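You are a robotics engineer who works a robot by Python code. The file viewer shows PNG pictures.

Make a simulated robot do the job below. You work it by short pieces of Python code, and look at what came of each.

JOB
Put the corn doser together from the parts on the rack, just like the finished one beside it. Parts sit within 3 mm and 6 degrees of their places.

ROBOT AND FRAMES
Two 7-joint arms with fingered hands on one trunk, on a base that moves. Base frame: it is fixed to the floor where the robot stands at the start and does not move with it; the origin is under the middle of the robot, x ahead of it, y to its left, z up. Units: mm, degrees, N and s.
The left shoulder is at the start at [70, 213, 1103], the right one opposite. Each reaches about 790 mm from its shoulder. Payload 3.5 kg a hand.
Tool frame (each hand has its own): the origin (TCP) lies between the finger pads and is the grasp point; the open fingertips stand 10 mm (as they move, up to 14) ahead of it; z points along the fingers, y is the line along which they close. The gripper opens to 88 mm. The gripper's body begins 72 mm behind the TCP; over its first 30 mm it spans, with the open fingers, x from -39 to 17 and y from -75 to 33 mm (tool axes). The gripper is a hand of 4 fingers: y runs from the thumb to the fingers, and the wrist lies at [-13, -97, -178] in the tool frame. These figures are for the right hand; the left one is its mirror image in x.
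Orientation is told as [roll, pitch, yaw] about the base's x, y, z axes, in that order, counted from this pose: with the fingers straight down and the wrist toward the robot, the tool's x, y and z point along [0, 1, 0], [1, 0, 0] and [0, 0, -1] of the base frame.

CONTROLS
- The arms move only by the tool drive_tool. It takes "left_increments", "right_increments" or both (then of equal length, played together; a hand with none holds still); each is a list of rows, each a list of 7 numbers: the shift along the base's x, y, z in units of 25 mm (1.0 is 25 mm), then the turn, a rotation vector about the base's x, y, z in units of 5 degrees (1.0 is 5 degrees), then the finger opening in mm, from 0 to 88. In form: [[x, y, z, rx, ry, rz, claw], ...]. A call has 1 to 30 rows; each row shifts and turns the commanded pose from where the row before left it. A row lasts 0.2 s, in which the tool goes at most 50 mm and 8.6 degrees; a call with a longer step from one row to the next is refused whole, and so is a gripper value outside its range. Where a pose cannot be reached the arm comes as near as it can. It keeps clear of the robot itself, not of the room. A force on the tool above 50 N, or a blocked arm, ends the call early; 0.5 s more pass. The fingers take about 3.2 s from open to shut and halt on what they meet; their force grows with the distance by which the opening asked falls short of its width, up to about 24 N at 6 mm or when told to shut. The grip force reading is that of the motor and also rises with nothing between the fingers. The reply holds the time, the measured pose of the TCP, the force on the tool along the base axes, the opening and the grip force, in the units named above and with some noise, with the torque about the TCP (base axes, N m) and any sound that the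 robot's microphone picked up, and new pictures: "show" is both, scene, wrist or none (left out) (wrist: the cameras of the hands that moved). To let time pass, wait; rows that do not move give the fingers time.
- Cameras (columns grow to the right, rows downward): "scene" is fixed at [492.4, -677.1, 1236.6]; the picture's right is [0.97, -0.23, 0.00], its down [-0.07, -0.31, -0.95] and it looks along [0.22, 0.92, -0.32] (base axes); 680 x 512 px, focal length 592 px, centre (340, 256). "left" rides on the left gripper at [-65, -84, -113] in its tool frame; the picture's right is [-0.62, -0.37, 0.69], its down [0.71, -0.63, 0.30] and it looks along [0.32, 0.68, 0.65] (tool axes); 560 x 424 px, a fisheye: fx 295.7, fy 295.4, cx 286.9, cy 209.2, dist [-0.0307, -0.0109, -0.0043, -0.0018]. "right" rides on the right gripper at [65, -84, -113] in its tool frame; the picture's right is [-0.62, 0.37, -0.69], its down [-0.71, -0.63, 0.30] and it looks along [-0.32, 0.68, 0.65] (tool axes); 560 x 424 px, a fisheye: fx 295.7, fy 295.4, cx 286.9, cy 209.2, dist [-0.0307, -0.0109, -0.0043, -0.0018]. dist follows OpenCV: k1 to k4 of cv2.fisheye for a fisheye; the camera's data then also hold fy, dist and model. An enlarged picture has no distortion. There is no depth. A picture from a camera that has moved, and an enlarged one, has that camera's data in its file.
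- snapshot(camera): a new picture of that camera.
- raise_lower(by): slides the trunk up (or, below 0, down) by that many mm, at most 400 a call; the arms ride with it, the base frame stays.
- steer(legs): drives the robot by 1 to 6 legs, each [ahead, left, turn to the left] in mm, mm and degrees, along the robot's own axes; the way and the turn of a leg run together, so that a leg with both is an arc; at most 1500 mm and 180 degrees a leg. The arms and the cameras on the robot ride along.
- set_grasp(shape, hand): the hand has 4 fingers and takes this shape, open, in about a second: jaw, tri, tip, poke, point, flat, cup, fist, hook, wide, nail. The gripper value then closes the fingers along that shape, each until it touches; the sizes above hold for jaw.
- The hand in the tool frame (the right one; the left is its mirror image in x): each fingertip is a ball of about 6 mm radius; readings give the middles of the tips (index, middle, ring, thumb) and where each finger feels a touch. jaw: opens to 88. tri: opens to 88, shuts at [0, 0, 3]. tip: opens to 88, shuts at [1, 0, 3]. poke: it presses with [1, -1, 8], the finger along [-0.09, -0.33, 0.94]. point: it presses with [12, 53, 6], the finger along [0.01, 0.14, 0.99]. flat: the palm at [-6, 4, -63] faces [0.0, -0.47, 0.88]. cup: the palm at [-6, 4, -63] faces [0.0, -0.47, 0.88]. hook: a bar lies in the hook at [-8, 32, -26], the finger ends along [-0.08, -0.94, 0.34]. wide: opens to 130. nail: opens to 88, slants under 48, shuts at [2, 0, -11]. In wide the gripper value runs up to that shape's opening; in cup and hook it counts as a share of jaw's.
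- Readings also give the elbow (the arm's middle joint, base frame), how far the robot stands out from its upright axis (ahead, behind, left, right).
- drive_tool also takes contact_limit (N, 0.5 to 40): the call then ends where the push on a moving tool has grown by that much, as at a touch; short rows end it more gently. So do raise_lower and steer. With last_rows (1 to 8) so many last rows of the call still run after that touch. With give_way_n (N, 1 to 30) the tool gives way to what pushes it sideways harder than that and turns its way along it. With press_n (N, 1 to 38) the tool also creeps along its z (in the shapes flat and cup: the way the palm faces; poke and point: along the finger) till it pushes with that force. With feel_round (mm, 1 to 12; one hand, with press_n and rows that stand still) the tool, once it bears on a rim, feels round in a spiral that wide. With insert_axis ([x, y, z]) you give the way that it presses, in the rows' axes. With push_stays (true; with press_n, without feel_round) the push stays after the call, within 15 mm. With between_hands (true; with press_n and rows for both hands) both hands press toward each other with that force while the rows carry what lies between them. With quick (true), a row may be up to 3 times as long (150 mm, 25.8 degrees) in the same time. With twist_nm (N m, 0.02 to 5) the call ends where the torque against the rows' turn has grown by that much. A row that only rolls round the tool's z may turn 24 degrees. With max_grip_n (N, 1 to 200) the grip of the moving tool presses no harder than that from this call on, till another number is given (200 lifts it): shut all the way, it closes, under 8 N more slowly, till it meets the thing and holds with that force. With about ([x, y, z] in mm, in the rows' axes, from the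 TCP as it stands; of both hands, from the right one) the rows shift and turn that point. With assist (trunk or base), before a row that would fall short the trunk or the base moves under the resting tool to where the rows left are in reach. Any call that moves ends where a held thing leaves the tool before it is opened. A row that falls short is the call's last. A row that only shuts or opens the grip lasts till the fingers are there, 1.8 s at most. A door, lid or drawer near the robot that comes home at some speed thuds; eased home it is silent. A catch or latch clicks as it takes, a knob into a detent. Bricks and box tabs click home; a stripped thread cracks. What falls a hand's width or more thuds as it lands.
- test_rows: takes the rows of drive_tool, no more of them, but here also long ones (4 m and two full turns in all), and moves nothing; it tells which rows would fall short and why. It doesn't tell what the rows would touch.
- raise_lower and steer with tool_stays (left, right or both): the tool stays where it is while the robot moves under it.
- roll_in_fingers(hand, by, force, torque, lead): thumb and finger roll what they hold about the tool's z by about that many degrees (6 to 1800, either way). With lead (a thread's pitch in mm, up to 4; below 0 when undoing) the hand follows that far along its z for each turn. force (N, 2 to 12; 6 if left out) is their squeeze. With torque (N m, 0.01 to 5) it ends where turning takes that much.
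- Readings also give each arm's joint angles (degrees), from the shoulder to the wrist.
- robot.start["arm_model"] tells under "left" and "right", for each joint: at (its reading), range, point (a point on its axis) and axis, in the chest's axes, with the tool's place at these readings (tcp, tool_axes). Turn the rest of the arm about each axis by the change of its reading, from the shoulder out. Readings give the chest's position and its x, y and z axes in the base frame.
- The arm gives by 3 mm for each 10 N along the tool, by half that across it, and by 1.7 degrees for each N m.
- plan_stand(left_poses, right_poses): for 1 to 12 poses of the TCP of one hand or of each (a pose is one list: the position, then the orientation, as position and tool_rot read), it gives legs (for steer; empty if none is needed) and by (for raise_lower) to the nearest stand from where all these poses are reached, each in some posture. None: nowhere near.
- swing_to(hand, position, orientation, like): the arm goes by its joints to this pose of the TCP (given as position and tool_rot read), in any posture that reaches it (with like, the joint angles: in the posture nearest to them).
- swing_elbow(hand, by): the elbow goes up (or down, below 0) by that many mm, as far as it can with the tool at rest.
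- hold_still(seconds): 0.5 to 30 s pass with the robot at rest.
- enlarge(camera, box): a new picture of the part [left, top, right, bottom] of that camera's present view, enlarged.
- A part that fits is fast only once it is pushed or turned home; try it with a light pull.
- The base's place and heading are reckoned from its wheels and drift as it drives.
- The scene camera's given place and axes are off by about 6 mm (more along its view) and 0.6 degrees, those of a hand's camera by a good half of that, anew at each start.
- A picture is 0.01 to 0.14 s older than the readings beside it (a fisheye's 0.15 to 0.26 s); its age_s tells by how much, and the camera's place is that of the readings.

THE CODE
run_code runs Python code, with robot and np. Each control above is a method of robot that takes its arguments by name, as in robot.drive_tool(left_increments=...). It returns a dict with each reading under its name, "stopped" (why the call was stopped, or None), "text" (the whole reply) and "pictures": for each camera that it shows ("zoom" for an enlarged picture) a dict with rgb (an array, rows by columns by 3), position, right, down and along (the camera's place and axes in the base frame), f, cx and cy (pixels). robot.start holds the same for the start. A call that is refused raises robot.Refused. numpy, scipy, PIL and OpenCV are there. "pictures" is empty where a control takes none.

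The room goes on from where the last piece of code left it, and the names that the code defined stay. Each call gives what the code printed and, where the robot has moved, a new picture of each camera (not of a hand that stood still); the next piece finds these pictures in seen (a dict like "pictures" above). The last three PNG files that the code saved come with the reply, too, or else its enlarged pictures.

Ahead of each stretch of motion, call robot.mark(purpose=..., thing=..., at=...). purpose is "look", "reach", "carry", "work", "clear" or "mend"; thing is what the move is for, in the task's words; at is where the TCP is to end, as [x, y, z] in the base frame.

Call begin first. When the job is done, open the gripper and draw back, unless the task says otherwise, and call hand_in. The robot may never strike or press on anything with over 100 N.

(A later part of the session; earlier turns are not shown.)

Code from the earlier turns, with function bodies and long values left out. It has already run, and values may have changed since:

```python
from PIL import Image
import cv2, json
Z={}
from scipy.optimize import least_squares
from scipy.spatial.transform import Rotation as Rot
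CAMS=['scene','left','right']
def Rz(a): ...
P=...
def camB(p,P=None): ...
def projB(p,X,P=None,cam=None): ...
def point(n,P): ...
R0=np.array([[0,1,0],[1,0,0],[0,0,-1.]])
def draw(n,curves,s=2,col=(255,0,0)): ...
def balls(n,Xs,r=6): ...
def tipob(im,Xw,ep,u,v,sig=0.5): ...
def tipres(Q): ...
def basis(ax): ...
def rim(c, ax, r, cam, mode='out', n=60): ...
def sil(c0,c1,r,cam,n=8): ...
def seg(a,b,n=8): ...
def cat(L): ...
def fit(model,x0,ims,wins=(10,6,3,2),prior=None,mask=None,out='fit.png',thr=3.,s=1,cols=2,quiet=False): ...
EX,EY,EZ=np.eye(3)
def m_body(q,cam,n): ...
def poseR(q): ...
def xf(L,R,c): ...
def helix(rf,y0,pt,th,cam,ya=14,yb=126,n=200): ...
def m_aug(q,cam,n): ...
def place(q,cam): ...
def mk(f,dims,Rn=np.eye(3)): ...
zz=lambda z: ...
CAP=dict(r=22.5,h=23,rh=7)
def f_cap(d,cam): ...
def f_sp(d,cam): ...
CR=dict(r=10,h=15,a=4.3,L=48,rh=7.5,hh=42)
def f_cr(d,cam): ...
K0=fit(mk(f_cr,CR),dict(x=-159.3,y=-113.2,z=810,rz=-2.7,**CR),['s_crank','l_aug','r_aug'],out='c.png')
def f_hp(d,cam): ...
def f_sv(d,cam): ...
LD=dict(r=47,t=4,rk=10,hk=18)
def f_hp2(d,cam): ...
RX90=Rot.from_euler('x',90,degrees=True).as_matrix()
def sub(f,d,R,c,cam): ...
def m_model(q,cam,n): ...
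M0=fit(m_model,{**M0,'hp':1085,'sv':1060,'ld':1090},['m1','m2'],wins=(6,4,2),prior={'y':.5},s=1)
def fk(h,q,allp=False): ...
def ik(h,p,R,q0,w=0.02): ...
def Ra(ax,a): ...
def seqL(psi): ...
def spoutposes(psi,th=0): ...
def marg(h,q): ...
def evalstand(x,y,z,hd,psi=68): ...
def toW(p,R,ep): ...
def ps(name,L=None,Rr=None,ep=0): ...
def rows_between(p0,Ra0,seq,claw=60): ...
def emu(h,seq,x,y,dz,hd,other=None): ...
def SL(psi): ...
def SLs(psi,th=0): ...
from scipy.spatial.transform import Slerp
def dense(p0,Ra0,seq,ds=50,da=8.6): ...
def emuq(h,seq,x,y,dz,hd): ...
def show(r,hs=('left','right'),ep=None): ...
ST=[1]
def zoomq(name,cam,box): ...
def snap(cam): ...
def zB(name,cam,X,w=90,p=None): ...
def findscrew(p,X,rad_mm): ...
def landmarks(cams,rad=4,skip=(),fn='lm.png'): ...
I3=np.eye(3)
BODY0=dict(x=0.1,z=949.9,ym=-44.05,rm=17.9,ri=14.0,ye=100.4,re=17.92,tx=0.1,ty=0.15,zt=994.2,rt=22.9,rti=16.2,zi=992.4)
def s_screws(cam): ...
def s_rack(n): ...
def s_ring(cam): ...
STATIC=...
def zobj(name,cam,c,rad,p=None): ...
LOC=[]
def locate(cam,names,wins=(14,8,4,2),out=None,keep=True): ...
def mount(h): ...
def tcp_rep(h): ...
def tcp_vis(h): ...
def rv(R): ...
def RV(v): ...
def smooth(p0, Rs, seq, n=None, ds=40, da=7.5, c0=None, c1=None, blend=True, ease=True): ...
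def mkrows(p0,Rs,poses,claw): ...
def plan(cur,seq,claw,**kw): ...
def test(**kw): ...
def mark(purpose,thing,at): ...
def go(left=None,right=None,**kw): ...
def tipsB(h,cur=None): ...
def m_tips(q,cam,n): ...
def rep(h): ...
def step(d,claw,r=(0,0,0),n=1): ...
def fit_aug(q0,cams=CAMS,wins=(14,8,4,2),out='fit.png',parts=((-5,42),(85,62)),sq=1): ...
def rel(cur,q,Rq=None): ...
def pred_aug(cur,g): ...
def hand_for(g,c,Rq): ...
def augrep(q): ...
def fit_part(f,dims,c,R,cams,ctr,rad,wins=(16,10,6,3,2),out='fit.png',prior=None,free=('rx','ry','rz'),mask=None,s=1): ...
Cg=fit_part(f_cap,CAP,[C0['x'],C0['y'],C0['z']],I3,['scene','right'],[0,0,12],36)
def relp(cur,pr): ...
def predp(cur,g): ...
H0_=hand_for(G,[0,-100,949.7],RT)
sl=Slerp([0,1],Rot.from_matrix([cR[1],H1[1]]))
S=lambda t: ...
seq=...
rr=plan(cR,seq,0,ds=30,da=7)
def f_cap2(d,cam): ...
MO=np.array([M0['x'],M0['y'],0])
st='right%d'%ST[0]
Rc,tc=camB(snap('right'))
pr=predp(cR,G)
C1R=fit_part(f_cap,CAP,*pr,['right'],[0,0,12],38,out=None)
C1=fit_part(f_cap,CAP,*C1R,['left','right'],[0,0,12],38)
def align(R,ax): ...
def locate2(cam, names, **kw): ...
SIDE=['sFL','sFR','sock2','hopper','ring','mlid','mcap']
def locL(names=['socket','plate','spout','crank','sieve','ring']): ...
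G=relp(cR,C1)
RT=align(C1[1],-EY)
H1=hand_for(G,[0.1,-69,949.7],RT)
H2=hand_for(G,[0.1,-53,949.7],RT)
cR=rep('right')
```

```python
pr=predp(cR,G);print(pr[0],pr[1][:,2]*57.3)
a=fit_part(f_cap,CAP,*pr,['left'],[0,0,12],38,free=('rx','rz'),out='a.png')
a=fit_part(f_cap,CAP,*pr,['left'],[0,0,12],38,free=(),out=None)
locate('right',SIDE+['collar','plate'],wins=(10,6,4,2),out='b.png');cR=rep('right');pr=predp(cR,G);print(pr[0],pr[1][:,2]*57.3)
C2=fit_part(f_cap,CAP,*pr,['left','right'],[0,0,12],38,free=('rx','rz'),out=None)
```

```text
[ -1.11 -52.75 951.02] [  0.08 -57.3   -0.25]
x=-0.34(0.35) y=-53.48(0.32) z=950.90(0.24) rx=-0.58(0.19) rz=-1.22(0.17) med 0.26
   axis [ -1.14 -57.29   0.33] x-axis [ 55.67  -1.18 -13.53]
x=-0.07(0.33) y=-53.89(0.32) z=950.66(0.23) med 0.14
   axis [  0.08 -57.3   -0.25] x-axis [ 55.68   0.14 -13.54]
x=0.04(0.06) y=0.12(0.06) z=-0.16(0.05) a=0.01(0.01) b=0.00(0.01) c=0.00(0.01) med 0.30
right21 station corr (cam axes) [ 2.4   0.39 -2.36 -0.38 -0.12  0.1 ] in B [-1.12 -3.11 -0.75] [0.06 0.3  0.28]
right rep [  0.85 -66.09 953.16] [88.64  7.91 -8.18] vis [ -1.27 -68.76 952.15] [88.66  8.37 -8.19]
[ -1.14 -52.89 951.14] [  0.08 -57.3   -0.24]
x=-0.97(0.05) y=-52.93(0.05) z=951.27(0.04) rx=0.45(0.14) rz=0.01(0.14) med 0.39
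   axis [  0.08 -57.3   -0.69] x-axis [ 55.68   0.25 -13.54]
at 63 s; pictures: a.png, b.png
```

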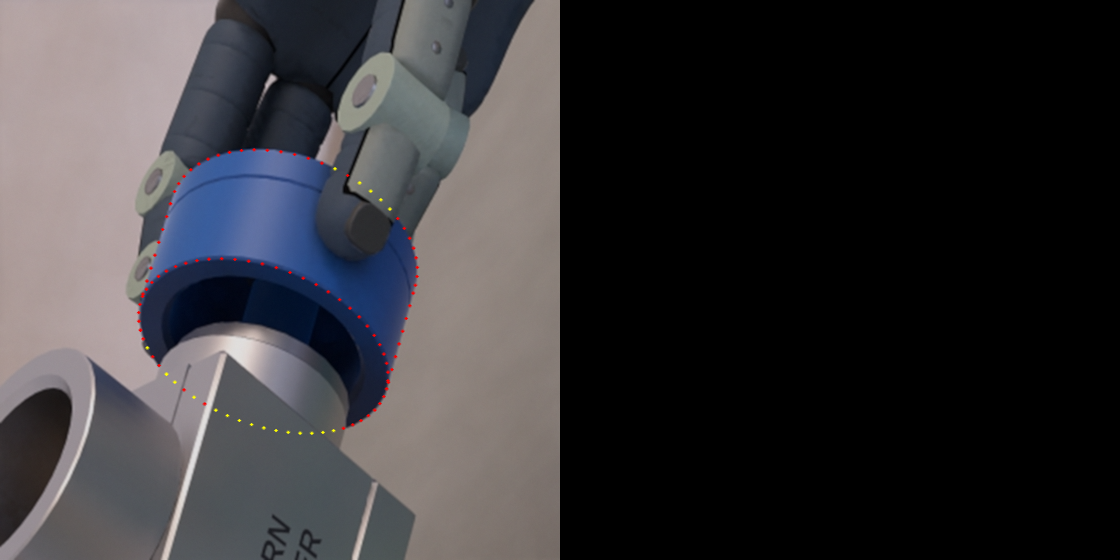

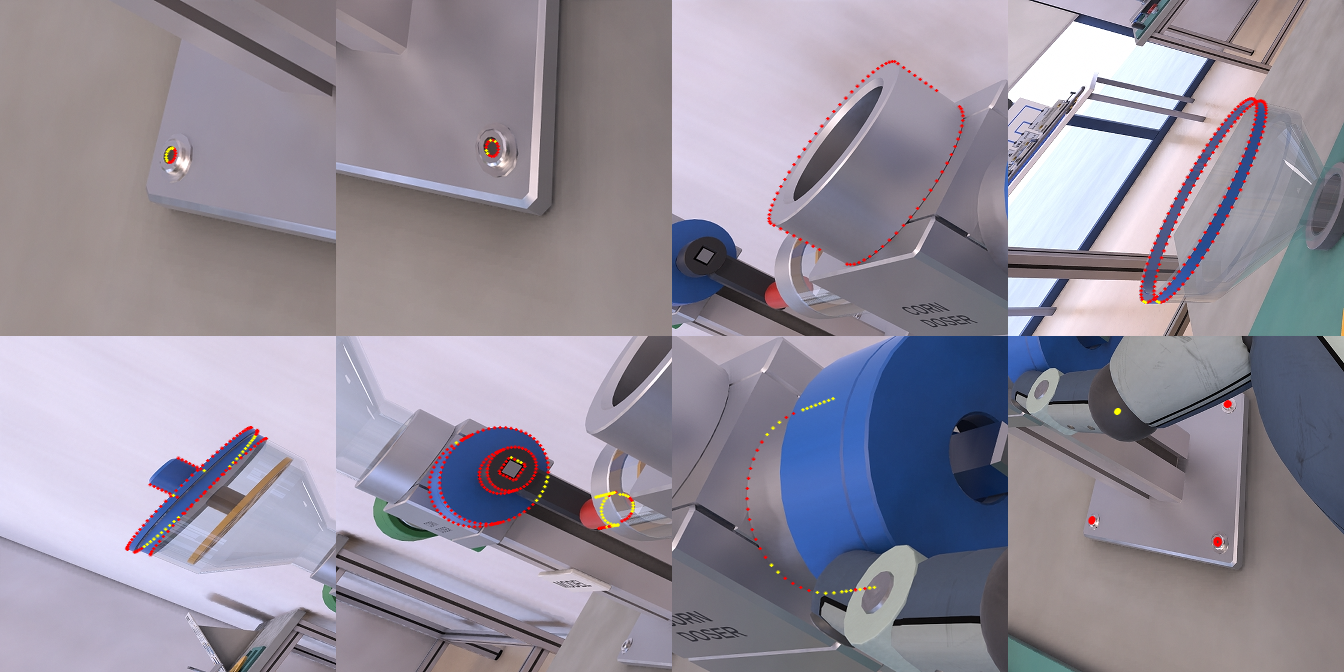

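```python
mark('work','blue cap',[0,-48,950])
r=go(right=step([.7,1.5,-1.0],0,n=2)+step([0,22,0],0,n=11),contact_limit=9)
locL();locate2('right',SIDE+['plate']);cR=rep('right')
C3=fit_part(f_cap,CAP,*predp(cR,G),['left','right'],[0,0,12],38,free=('rx','rz'))
```

```text
t 66.2 stopped: None
  right B [  1.8  -47.18 951.  ] rot [88.78  7.8  -8.34] F [-1.53 -5.39  0.7 ] M [-0.03  0.01  0.03] w 36.6 g 18.3 q [ 66  25  76  73 -20  -6  -8]
    tips [[6.7, 24.0, 3.0], [-8.0, 24.5, 3.4], [-21.3, -3.9, -55.9], [-0.3, -27.0, 2.6]]
  extra {'right_touch': [[5.7, 20.8, 3.2], [-7.0, 21.9, 2.4], None, [-0.3, -23.6, 2.1]], "right joints allow a turn about the tool's z of": [100.0, -50.0], 'heard': 'snap'}
  chest [359.0, -110.8, 1203.8] base [355.6, -109.0, 11.9]
x=0.87(0.12) y=-1.29(0.14) z=0.08(0.16) a=-0.01(0.02) b=0.05(0.02) c=-0.03(0.01) med 0.24
left22 station corr (cam axes) [ 1.46 -0.44 -1.86 -0.21 -0.01 -0.05] in B [-2.35 -0.41  0.33] [0.1  0.06 0.18]
x=-0.81(0.06) y=-2.95(0.05) z=1.11(0.05) a=0.08(0.01) b=0.09(0.01) c=0.12(0.01) med 0.32
right22 station corr (cam axes) [ 1.27  1.3   0.55 -0.26 -0.02  0.05] in B [-0.32 -0.16 -1.87] [-0.02  0.21  0.16]
right rep [  1.2  -48.19 952.54] [88.73  7.95 -8.3 ] vis [  0.26 -48.17 950.36] [88.68  8.24 -8.33]
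x=0.56(0.05) y=-32.65(0.05) z=949.58(0.04) rx=0.01(0.13) rz=-0.03(0.15) med 0.40
   axis [ -0.12 -57.3   -0.26] x-axis [ 55.68  -0.06 -13.54]
at 66 s; pictures: scene, right, fit.png
```

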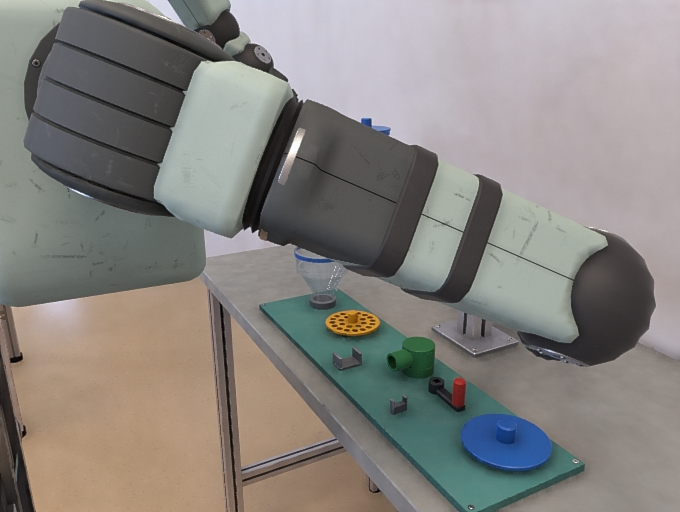

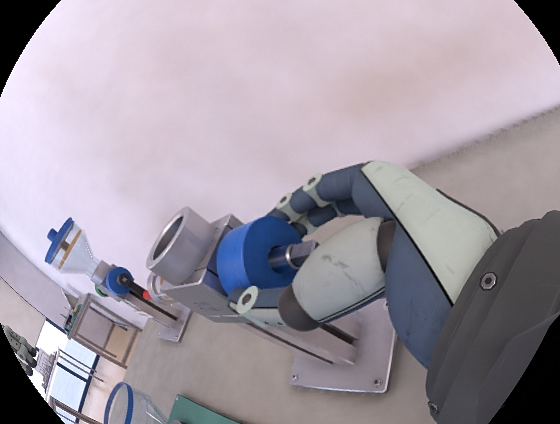

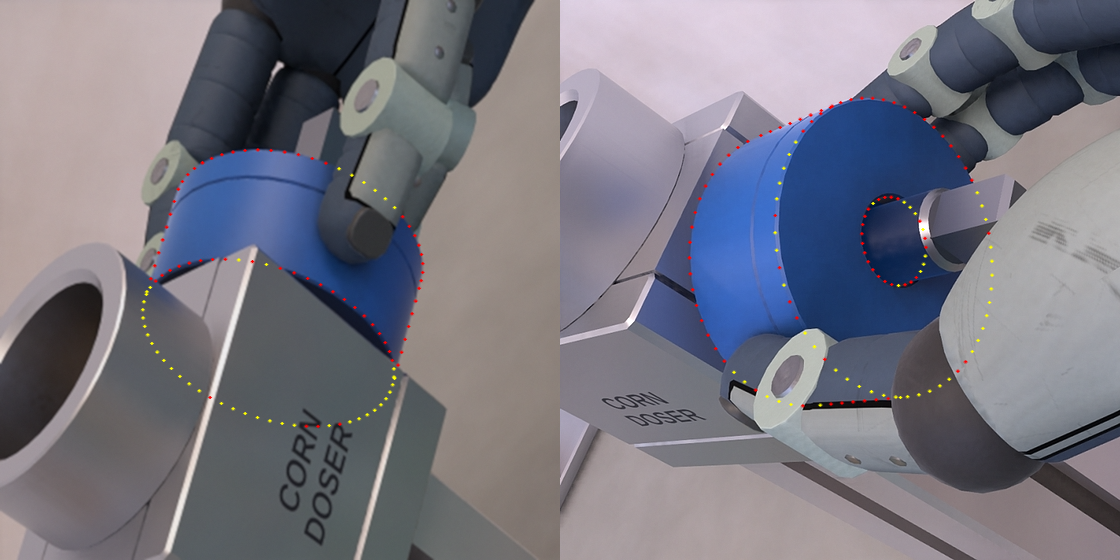

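```python
r=go(right=step([-.4,1.5,0],0,n=2))
r=go(right=step([0,-5.6,0],0,n=4))
locL();locate2('right',SIDE+['plate']);cR=rep('right')
C4=fit_part(f_cap,CAP,*C3,['left','right'],[0,0,12],38,free=('rx','rz'))
```

```text
t 66.7 stopped: None
  right B [  2.31 -46.8  951.  ] rot [88.78  7.8  -8.34] F [-2.58 -7.8   0.3 ] M [-0.01  0.    0.04] w 36.6 g 18.3 q [ 66  25  76  73 -20  -6  -8]
    tips [[6.7, 24.0, 3.0], [-8.0, 24.5, 3.4], [-21.3, -3.9, -55.9], [-0.3, -27.0, 2.6]]
  extra {'right_touch': [[5.9, 21.1, 2.6], [-7.1, 21.9, 2.7], None, [0.7, -23.8, 1.5]], "right joints allow a turn about the tool's z of": [100.0, -50.0]}
  chest [359.0, -110.9, 1203.8] base [355.5, -109.0, 11.9]
t 68.0 stopped: None
  right B [  0.76 -48.36 950.9 ] rot [88.76  7.95 -8.19] F [1.5  1.36 0.  ] M [0.   0.01 0.04] w 36.6 g 18.3 q [ 66  25  76  74 -20  -7  -8]
    tips [[6.7, 24.0, 3.0], [-8.0, 24.5, 3.4], [-21.3, -3.9, -55.9], [1.2, -26.6, 1.9]]
  extra {'right_touch': [[5.3, 22.1, 3.0], [-7.3, 22.3, 2.8], None, [-0.2, -24.7, 2.4]], "right joints allow a turn about the tool's z of": [100.0, -50.0]}
  chest [358.5, -108.9, 1204.8] base [355.6, -108.9, 11.9]
x=-2.48(0.12) y=0.19(0.14) z=-0.00(0.18) a=-0.08(0.02) b=-0.05(0.03) c=0.02(0.01) med 0.26
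left24 station corr (cam axes) [-0.18 -0.68 -0.   -0.26  0.05  0.01] in B [ 0.13 -0.6   0.33] [0.18 0.11 0.16]
x=0.27(0.06) y=0.74(0.05) z=-0.21(0.05) a=-0.06(0.01) b=-0.01(0.01) c=-0.11(0.01) med 0.30
right24 station corr (cam axes) [ 1.58  1.16 -0.19 -0.32 -0.13  0.04] in B [-0.59 -0.9  -1.65] [0.04 0.22 0.27]
right rep [  1.43 -47.09 952.33] [88.66  7.99 -8.22] vis [ -0.01 -47.59 950.48] [88.66  8.37 -8.17]
x=0.31(0.06) y=-31.67(0.06) z=950.01(0.06) rx=0.96(0.22) rz=-0.28(0.21) med 0.59
   axis [ -0.41 -57.29  -1.21] x-axis [ 55.68  -0.11 -13.54]
at 68 s; pictures: scene, fit.png
```

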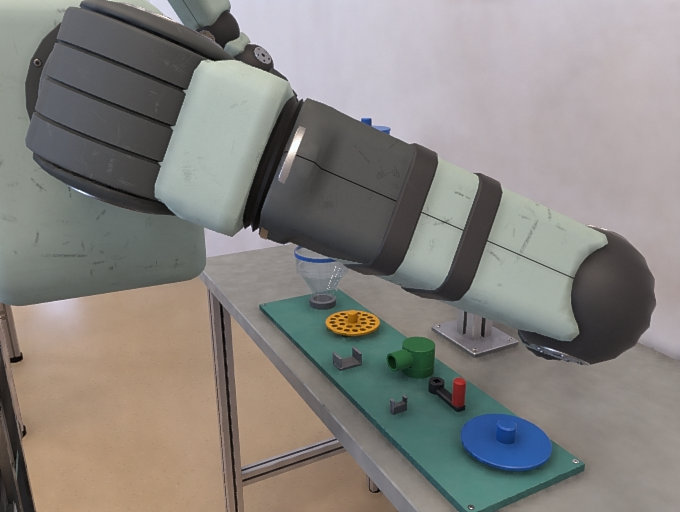

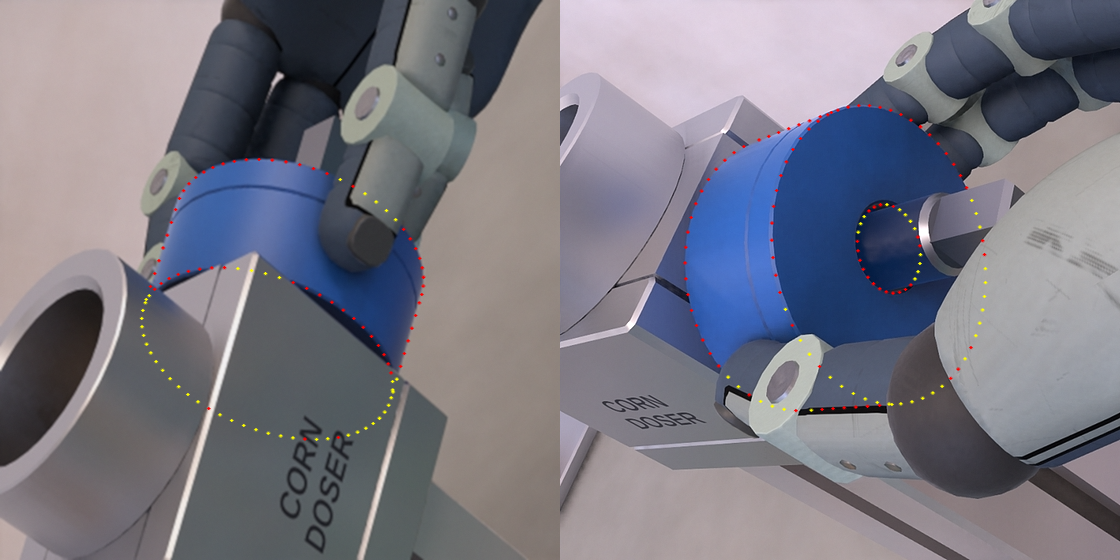

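```python
r=go(right=step([.5,-1.6,0],0,n=2))
Fy=(Rz(P['B1'][2]).T@r['right_wrist_force'])[1]
if Fy>1.8:
    mark('clear','blue cap',[-5,-105,950])
    r=go(right=step([0,0,0],60))
    locate2('right',SIDE+['plate']);cR=rep('right')
    RK=Ra('z',-2.3)@R0
    sl=Slerp([0,1],Rot.from_matrix([cR[1],RK]));S=lambda t:sl(t).as_matrix()
    seq=[([0,-98,951],S(0)),([-25,-116,950],S(.08)),([-105,-116,925],S(.6)),([-152,-113,880],S(.97)),([-159.3,-113.3,846],S(1))]
    rr=plan(cR,seq,34,ds=30,da=7)
    for k in range(3): rr[k][6]=60.
    if test(right=rr+step([0,0,-25],34)):
        mark('reach','crank',[-159.3,-113.2,822])
        r=go(right=rr)
        locate2('right',['plate','spout','crank','sieve']);cR=rep('right')
        locL(['socket','plate','spout','sieve','ring'])
        C5=fit_part(f_cap,CAP,C4[0],RX90,['left','scene'],[0,0,12],38,free=('rx','rz'))
```

```text
t 68.6 stopped: None
  right B [  0.83 -48.48 950.8 ] rot [88.75  8.03 -8.11] F [-0.11  2.31  1.5 ] M [ 0.01 -0.05  0.01] w 36.7 g 18.1 q [ 66  25  76  74 -20  -7  -8]
    tips [[6.7, 24.0, 3.0], [-8.0, 24.5, 3.4], [-21.3, -3.9, -55.9], [1.2, -26.6, 1.9]]
  extra {'right_touch': [[5.9, 20.9, 3.1], [-7.6, 22.3, 3.4], None, [-0.2, -23.4, 2.6]], "right joints allow a turn about the tool's z of": [100.0, -50.0]}
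  chest [358.0, -108.4, 1204.8] base [355.5, -108.9, 11.9]
t 70.2 stopped: None
  right B [  1.17 -50.74 951.  ] rot [88.76  7.95 -8.19] F [-0.08 -0.7  -0.2 ] M [ 0.03 -0.02  0.01] w 58.9 g 0.0 q [ 66  25  76  74 -20  -7  -8]
    tips [[7.0, 36.0, 2.6], [-7.4, 36.2, 4.0], [-21.2, -6.6, -47.6], [0.1, -37.2, 2.0]]
  extra {'left_mean force': [0.0, 0.1, -0.08], 'right_mean force': [-0.25, 1.07, 0.1], "right joints allow a turn about the tool's z of": [100.0, -50.0]}
  chest [358.3, -109.3, 1204.8] base [355.6, -109.0, 11.9]
x=1.37(0.06) y=-0.94(0.05) z=0.08(0.05) a=0.03(0.01) b=-0.02(0.01) c=0.03(0.01) med 0.28
right26 station corr (cam axes) [ 0.63  2.51 -0.39 -0.33 -0.08  0.05] in B [-1.96  0.03 -1.74] [0.   0.24 0.24]
right rep [  2.79 -50.62 952.26] [88.68  7.95 -8.24] vis [  0.   -50.26 950.24] [88.65  8.33 -8.23]
test {'right': 20} ok
t 74.5 stopped: None
  right B [-157.16 -112.24  846.6 ] rot [-0.11 -0.4  -1.84] F [-0.91 -0.69 -0.4 ] M [-0.02  0.01 -0.01] w 32.8 g 0.0 q [ 95   1  58 108  69  41  17]
    tips [[7.4, 22.4, 3.4], [-6.8, 22.7, 3.0], [-21.2, -6.6, -47.6], [0.6, -24.5, 2.8]]
  extra {"right joints allow a turn about the tool's z of": [50.0, -190.0]}
  chest [358.5, -108.1, 1203.6] base [355.5, -109.0, 11.9]
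x=-1.19(0.10) y=0.90(0.13) z=-1.48(0.14) a=-0.07(0.05) b=0.20(0.04) c=-0.32(0.03) med 0.28
right27 station corr (cam axes) [ 2.64  1.9  -0.23  0.05 -0.08 -0.04] in B [-0.47 -2.9   1.41] [0.04 0.05 0.09]
right rep [-157.99 -111.43  846.43] [-0.07 -0.33 -1.86] vis [-158.46 -114.13  847.71] [-0.03 -0.28 -1.78]
x=-0.05(0.13) y=0.49(0.19) z=-0.10(0.18) a=0.00(0.03) b=0.01(0.03) c=0.01(0.02) med 0.26
left27 station corr (cam axes) [-0.16 -1.18  0.06 -0.25  0.04  0.01] in B [ 0.18 -1.09  0.44] [0.18 0.09 0.15]
x=0.09(0.04) y=-31.63(0.05) z=950.00(0.04) rx=0.53(0.14) rz=0.78(0.17) med 0.28
   axis [  0.78 -57.29  -0.53] x-axis [57.29  0.78  0.  ]
at 74 s; pictures: scene, right, fit.png
```

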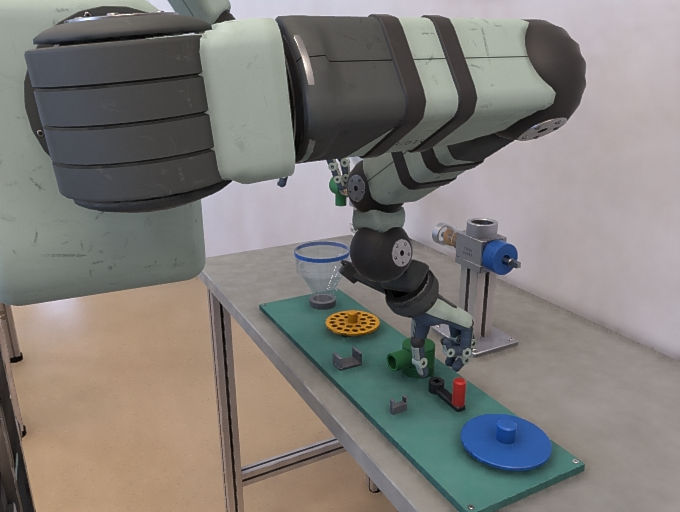

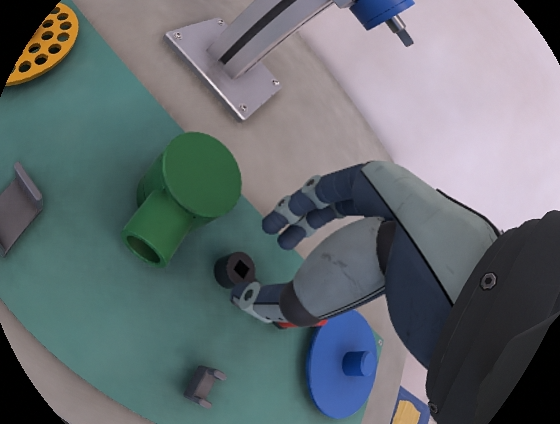

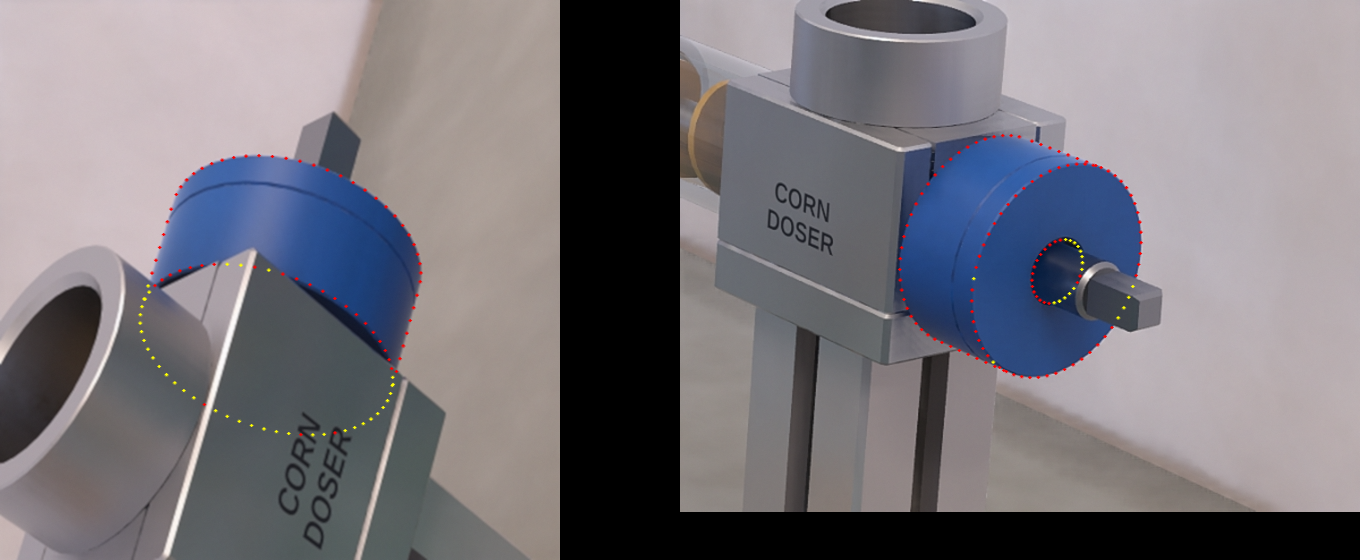

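```python
def m_sq(q,cam,n):
    R=Ra('y',q['ry']);c=np.array([q['x'],q['y'],q['z']]);cm=R.T@(cam-c);h=q['h'];L=[]
    for sx in(-1,1):
        for s2 in(-1,1): L.append(seg([sx*h,13,s2*h],[sx*h,1,s2*h],14)[:2]+(np.full(14,bool(sx*cm[0]>h or s2*cm[2]>h)),))
    L+=[seg([-h,1,h],[h,1,h],8),seg([-h,1,h],[-h,1,-h],8)]
    return xf(L,R,c)
def fit_sq(cams,q0,out='fit.png'):
    for c in cams: zB('q_'+c,c,[0,-74,950],40 if c!='scene' else 80)
    return fit(m_sq,q0,['q_'+c for c in cams],wins=(10,6,3,2),out=out,prior=dict(ry=10))
SQ=fit_sq(['scene','left'],dict(x=0,y=-83,z=949.4,ry=-1.5,h=4))
SQ3=fit_sq(CAMS,SQ)
r=go(right=plan(cR,[([-159.7,-113.4,822.3],RK)],30,n=5))
locate2('right',['plate','spout','crank','sieve']);cR=rep('right');print(tipsB('right'))
```

```text
x=1.47(0.07) y=-82.74(0.06) z=948.52(0.06) ry=-1.96(0.64) h=4.02(0.03) med 0.38
x=1.11(0.08) y=-83.05(0.04) z=948.55(0.02) ry=2.35(0.25) h=4.00(0.02) med 0.37
t 75.7 stopped: None
  right B [-157.86 -110.2   821.5 ] rot [ 0.1   0.2  -2.34] F [-0.38  0.51  0.2 ] M [-0.01 -0.01 -0.02] w 29.5 g 0.1 q [ 92   0  56 105  66  43  16]
    tips [[7.5, 20.2, 3.2], [-6.9, 20.1, 4.0], [-21.1, -5.9, -46.2], [-0.1, -21.9, 2.4]]
  extra {"right joints allow a turn about the tool's z of": [50.0, -190.0]}
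  chest [358.5, -108.0, 1203.6] base [355.5, -109.0, 11.9]
x=0.93(0.08) y=-1.22(0.10) z=-1.01(0.13) a=0.11(0.05) b=0.08(0.04) c=-0.01(0.03) med 0.27
right28 station corr (cam axes) [ 2.23  1.37 -1.94  0.06  0.04 -0.1 ] in B [-1.43 -1.68  2.4 ] [-0.07 -0.03  0.09]
right rep [-158.55 -110.89  820.73] [ 0.18  0.12 -2.42] vis [-159.82 -112.58  823.25] [ 0.11  0.08 -2.32]
[[-139.33 -105.9   820.04]
 [-140.02 -120.28  819.21]
 [-166.5  -133.51  869.42]
 [-181.7  -111.78  820.88]]
at 76 s; pictures: scene, right, fit.png
```

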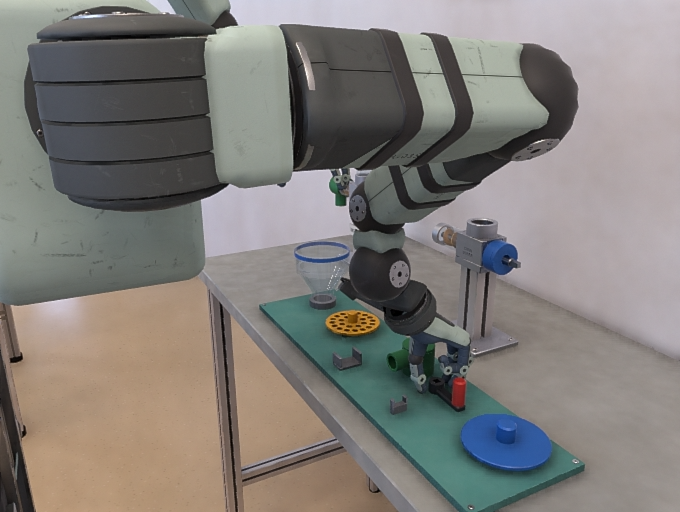

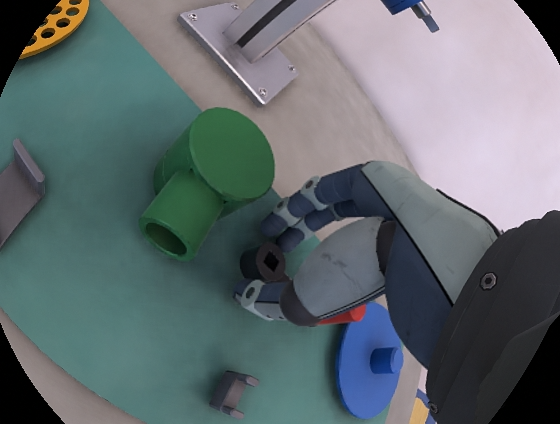

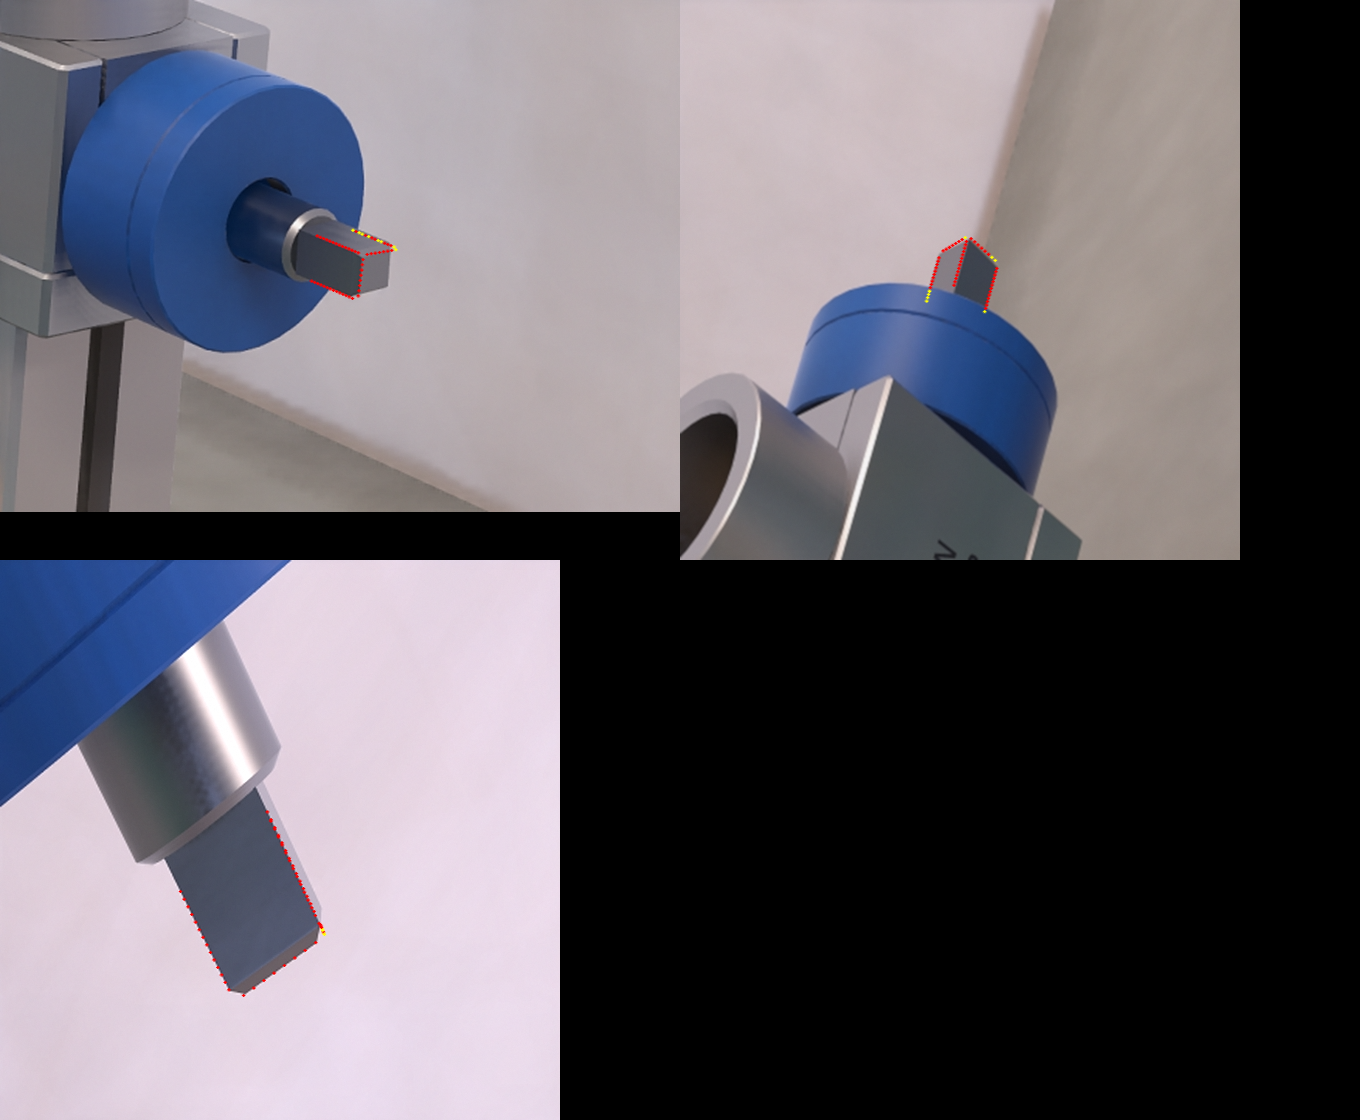

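```python
cor={'q_right':[((-4,1,4),(318,366)),((-4,1,-4),(227,427)),((4,1,4),(322,348))],'q_scene':[((-4,1,4),(358,254)),((-4,1,-4),(354,296)),((4,1,4),(389,247))],'q_left':[((-4,1,4),(290,239)),((-4,1,-4),(317,267)),((4,1,4),(263,251))]}
def res(x): return np.concatenate([projB(Z[n],x[:3]+Ra('y',x[3])@np.array(X,float))[0]-np.array(uv)-.5 for n in cor for X,uv in cor[n]])
s=least_squares(res,[0,-83,949,-4.]);print(s.x,s.fun)
SQ=fit(m_sq,dict(x=s.x[0],y=s.x[1],z=s.x[2],ry=s.x[3],h=4),['q_'+c for c in CAMS],wins=(4,3,2),prior=dict(ry=10))
SQ2=fit(m_sq,SQ,['q_scene','q_left'],wins=(3,2),prior=dict(ry=10),out=None)
im=Z['q_scene']['rgb'][170:330,220:420];Image.fromarray(cv2.resize(im,None,fx=5,fy=5,interpolation=cv2.INTER_CUBIC)).save('a.png')
```

```text
[  0.66 -81.93 948.85  -2.66] [ 0.5  -0.37  1.22  3.8  -0.55 -0.26 -3.39 -0.39 -2.15  2.35  1.81 -3.22
 -0.76  0.19  0.    0.49 -3.92  2.3 ]
x=0.83(0.05) y=-81.98(0.03) z=948.88(0.01) ry=-1.87(0.19) h=4.02(0.01) med 0.24
x=0.37(0.09) y=-81.68(0.09) z=949.16(0.05) ry=-2.00(0.41) h=4.02(0.02) med 0.04
at 76 s; pictures: fit.png, a.png
```

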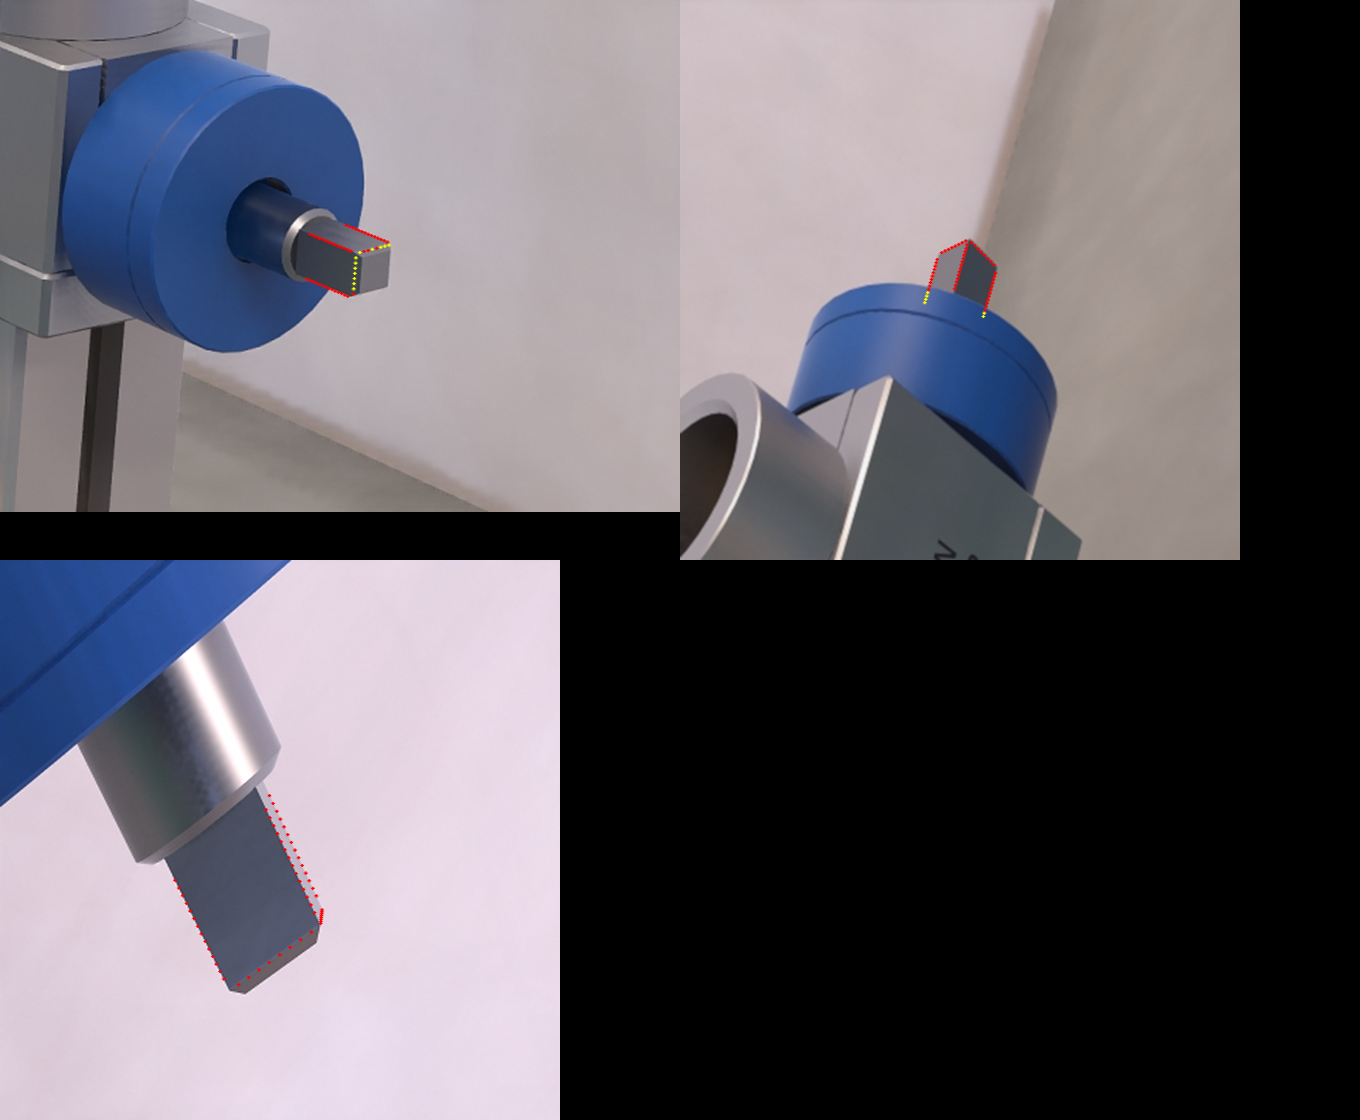

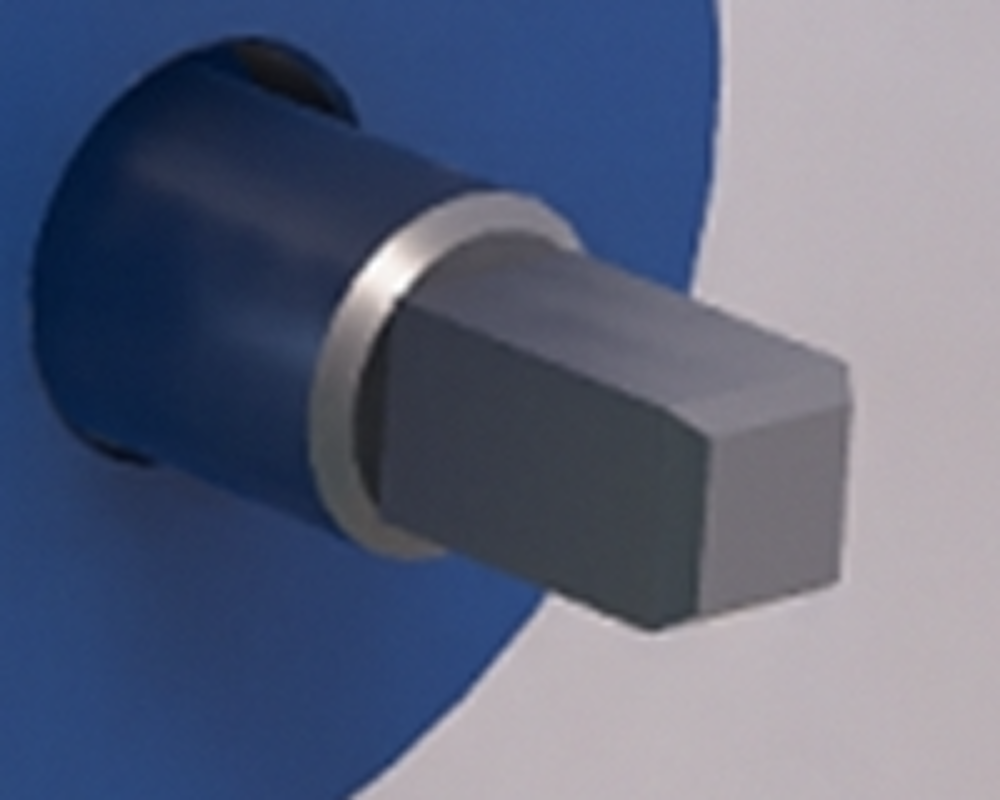

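```python
r=go(right=step([0,-.6,-1.0],26)+step([0,0,0],0,n=2),max_grip_n=12)
locate2('right',['plate','spout','sieve']);cR=rep('right')
Kg=fit_part(f_cr,CR,[K0['x'],K0['y'],810.1],Ra('z',K0['rz']),['scene','right'],[0,-22,18],44)
```

```text
t 77.8 stopped: None
  right B [-159.32 -112.19  820.1 ] rot [ 0.1   0.2  -2.34] F [-0.55  0.25  0.5 ] M [ 0.01 -0.01 -0.01] w 14.5 g 12.0 q [ 92   0  56 105  65  43  16]
    tips [[8.1, 11.3, 3.1], [-7.7, 11.9, 3.1], [-20.6, -5.4, -51.4], [0.6, -15.4, 1.7]]
  extra {'left_mean force': [0.15, -0.13, -0.31], 'right_mean force': [0.14, -0.5, 1.05], 'right_touch': [[5.8, 8.1, 3.3], [-5.9, 8.8, 3.8], None, [0.2, -10.8, 2.1]], "right joints allow a turn about the tool's z of": [50.0, -190.0]}
  chest [358.4, -108.2, 1203.6] base [355.5, -109.0, 11.9]
x=0.66(0.09) y=-0.46(0.14) z=1.53(0.17) a=-0.01(0.07) b=-0.01(0.04) c=0.20(0.03) med 0.30
right29 station corr (cam axes) [ 0.66  1.95 -1.54 -0.08  0.09  0.04] in B [-2.09 -1.22  0.88] [-0.06 -0.02 -0.11]
right rep [-158.23 -111.57  819.82] [ 0.13  0.1  -2.22] vis [-160.4  -113.07  820.79] [ 0.07  0.08 -2.33]
x=-159.63(0.08) y=-113.15(0.05) z=810.24(0.05) rx=0.07(0.08) ry=0.46(0.17) rz=-0.69(0.11) med 0.28
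   axis [ 0.46 -0.07 57.3 ] x-axis [57.22 -3.01 -0.46]
at 78 s; pictures: scene, right, fit.png
```

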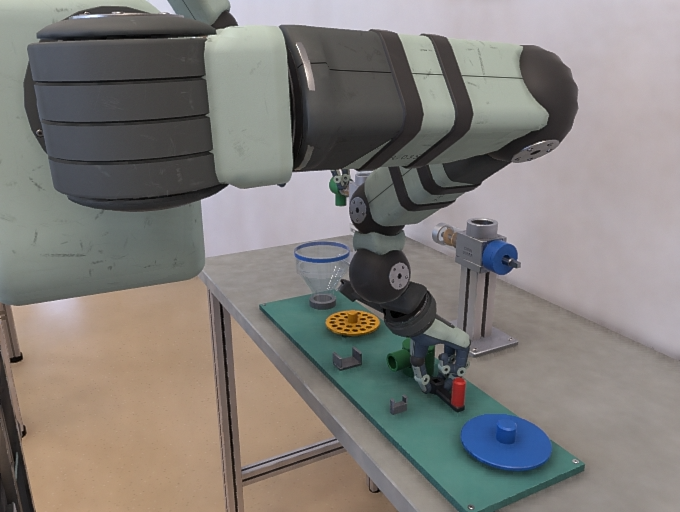

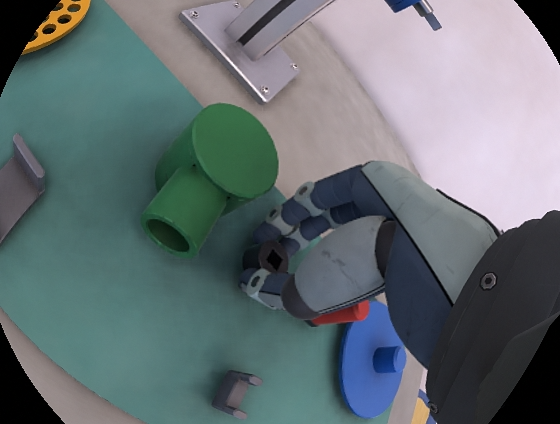

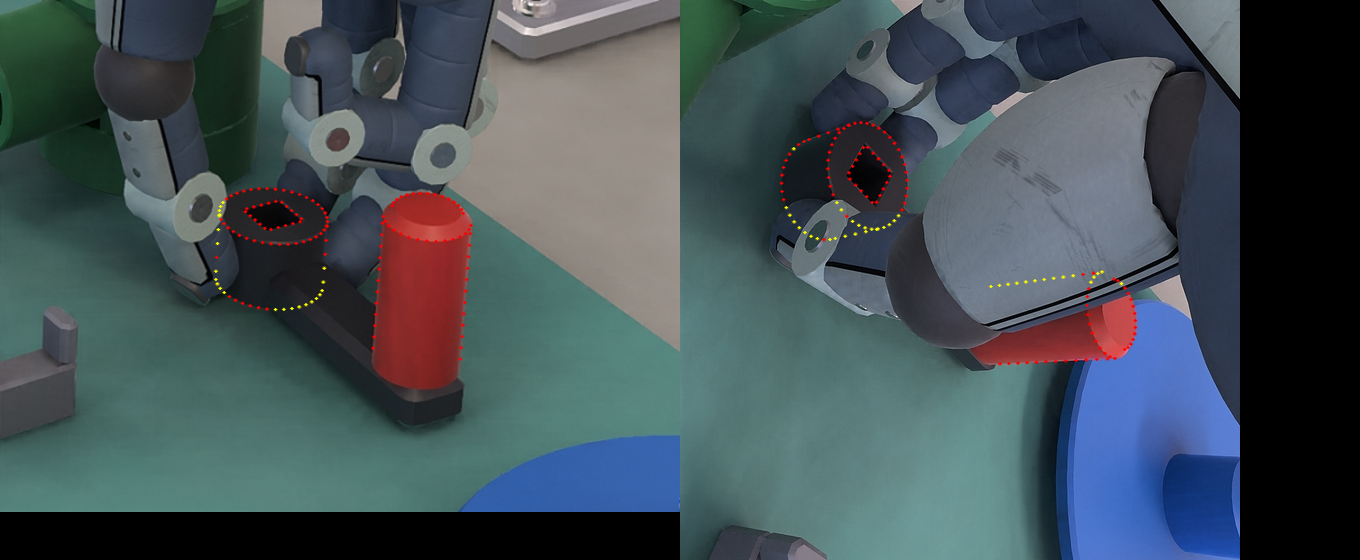

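```python
G=relp(cR,Kg)
RT=Ra('y',-2)@RX90
H0_=hand_for(G,[0.5,-112,950],RT);H1=hand_for(G,[0.5,-91,950],RT)
sl=Slerp([0,1],Rot.from_matrix([cR[1],H1[1]]));S=lambda t:sl(t).as_matrix()
seq=[(cR[0]+[0,0,25],S(0)),([-145,-116,885],S(.18)),([-95,-124,928],S(.62)),([-35,-128,948],S(.93)),(H0_[0]+[-3,0,0],S(1)),(H0_[0]+[0,8,0],S(1)),H1]
mark('carry','crank',[0.5,-79,949])
rr=plan(cR,seq,0,ds=28,da=7)
if test(right=rr+step([0,26,0],0,n=2)):
    r=go(right=rr)
    STATIC['capon']=(lambda cam:sub(f_cap,CAP,RX90,np.array([0.1,-31.65,949.95]),cam)[:3],[0,-45,950],36)
    SIDE2=SIDE+['plate','capon']
    locL(['socket','plate','spout','sieve','ring','capon']);
    P['s_right%d'%ST[0]]=P['s_right24'].copy();locate2('right',SIDE2,out='a.png');cR=rep('right')
    pr=predp(cR,G);print(pr[0])
    K1=fit_part(f_cr,CR,*pr,['left','right'],[0,-22,18],44,wins=(24,16,10,6,3,2))
```

```text
test {'right': 20} ok
t 81.9 stopped: None
  right B [   0.96 -100.34  949.6 ] rot [89.77 -2.31  1.46] F [-0.38  0.51 -0.6 ] M [ 0.02 -0.01  0.01] w 14.6 g 11.9 q [ 64  27  70  67 -37 -15 -11]
    tips [[8.1, 11.3, 3.1], [-7.7, 12.0, 4.1], [-20.2, -4.6, -54.8], [0.6, -15.4, 1.7]]
  extra {'right_touch': [[5.8, 7.8, 3.2], [-5.8, 8.9, 3.4], None, [0.4, -11.3, 2.0]], "right joints allow a turn about the tool's z of": [120.0, -30.0]}
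  chest [357.9, -109.3, 1203.6] base [355.5, -109.0, 11.9]
x=0.66(0.12) y=-0.84(0.18) z=0.15(0.17) a=0.11(0.03) b=0.05(0.02) c=0.09(0.02) med 0.26
left30 station corr (cam axes) [ 0.19 -0.31 -0.49 -0.1   0.02  0.  ] in B [-0.48 -0.25  0.28] [0.07 0.04 0.07]
x=0.64(0.07) y=-0.45(0.07) z=1.06(0.06) a=-0.05(0.01) b=-0.01(0.02) c=-0.02(0.01) med 0.33
right30 station corr (cam axes) [ 1.65  2.47 -0.03 -0.32 -0.18  0.07] in B [-0.86 -0.43 -2.81] [0.03 0.22 0.3 ]
right rep [   0.98 -100.35  951.39] [89.81 -2.12  1.57] vis [  -0.72 -100.27  948.31] [89.85 -1.71  1.64]
[  0.08 -89.73 948.26]
x=-0.18(0.06) y=-89.91(0.05) z=948.83(0.04) rx=2.17(0.16) ry=-0.39(0.19) rz=0.48(0.28) med 0.39
   axis [  0.82 -57.26  -2.  ] x-axis [57.26  0.75  1.86]
at 82 s; pictures: scene, right, a.png, fit.png
```

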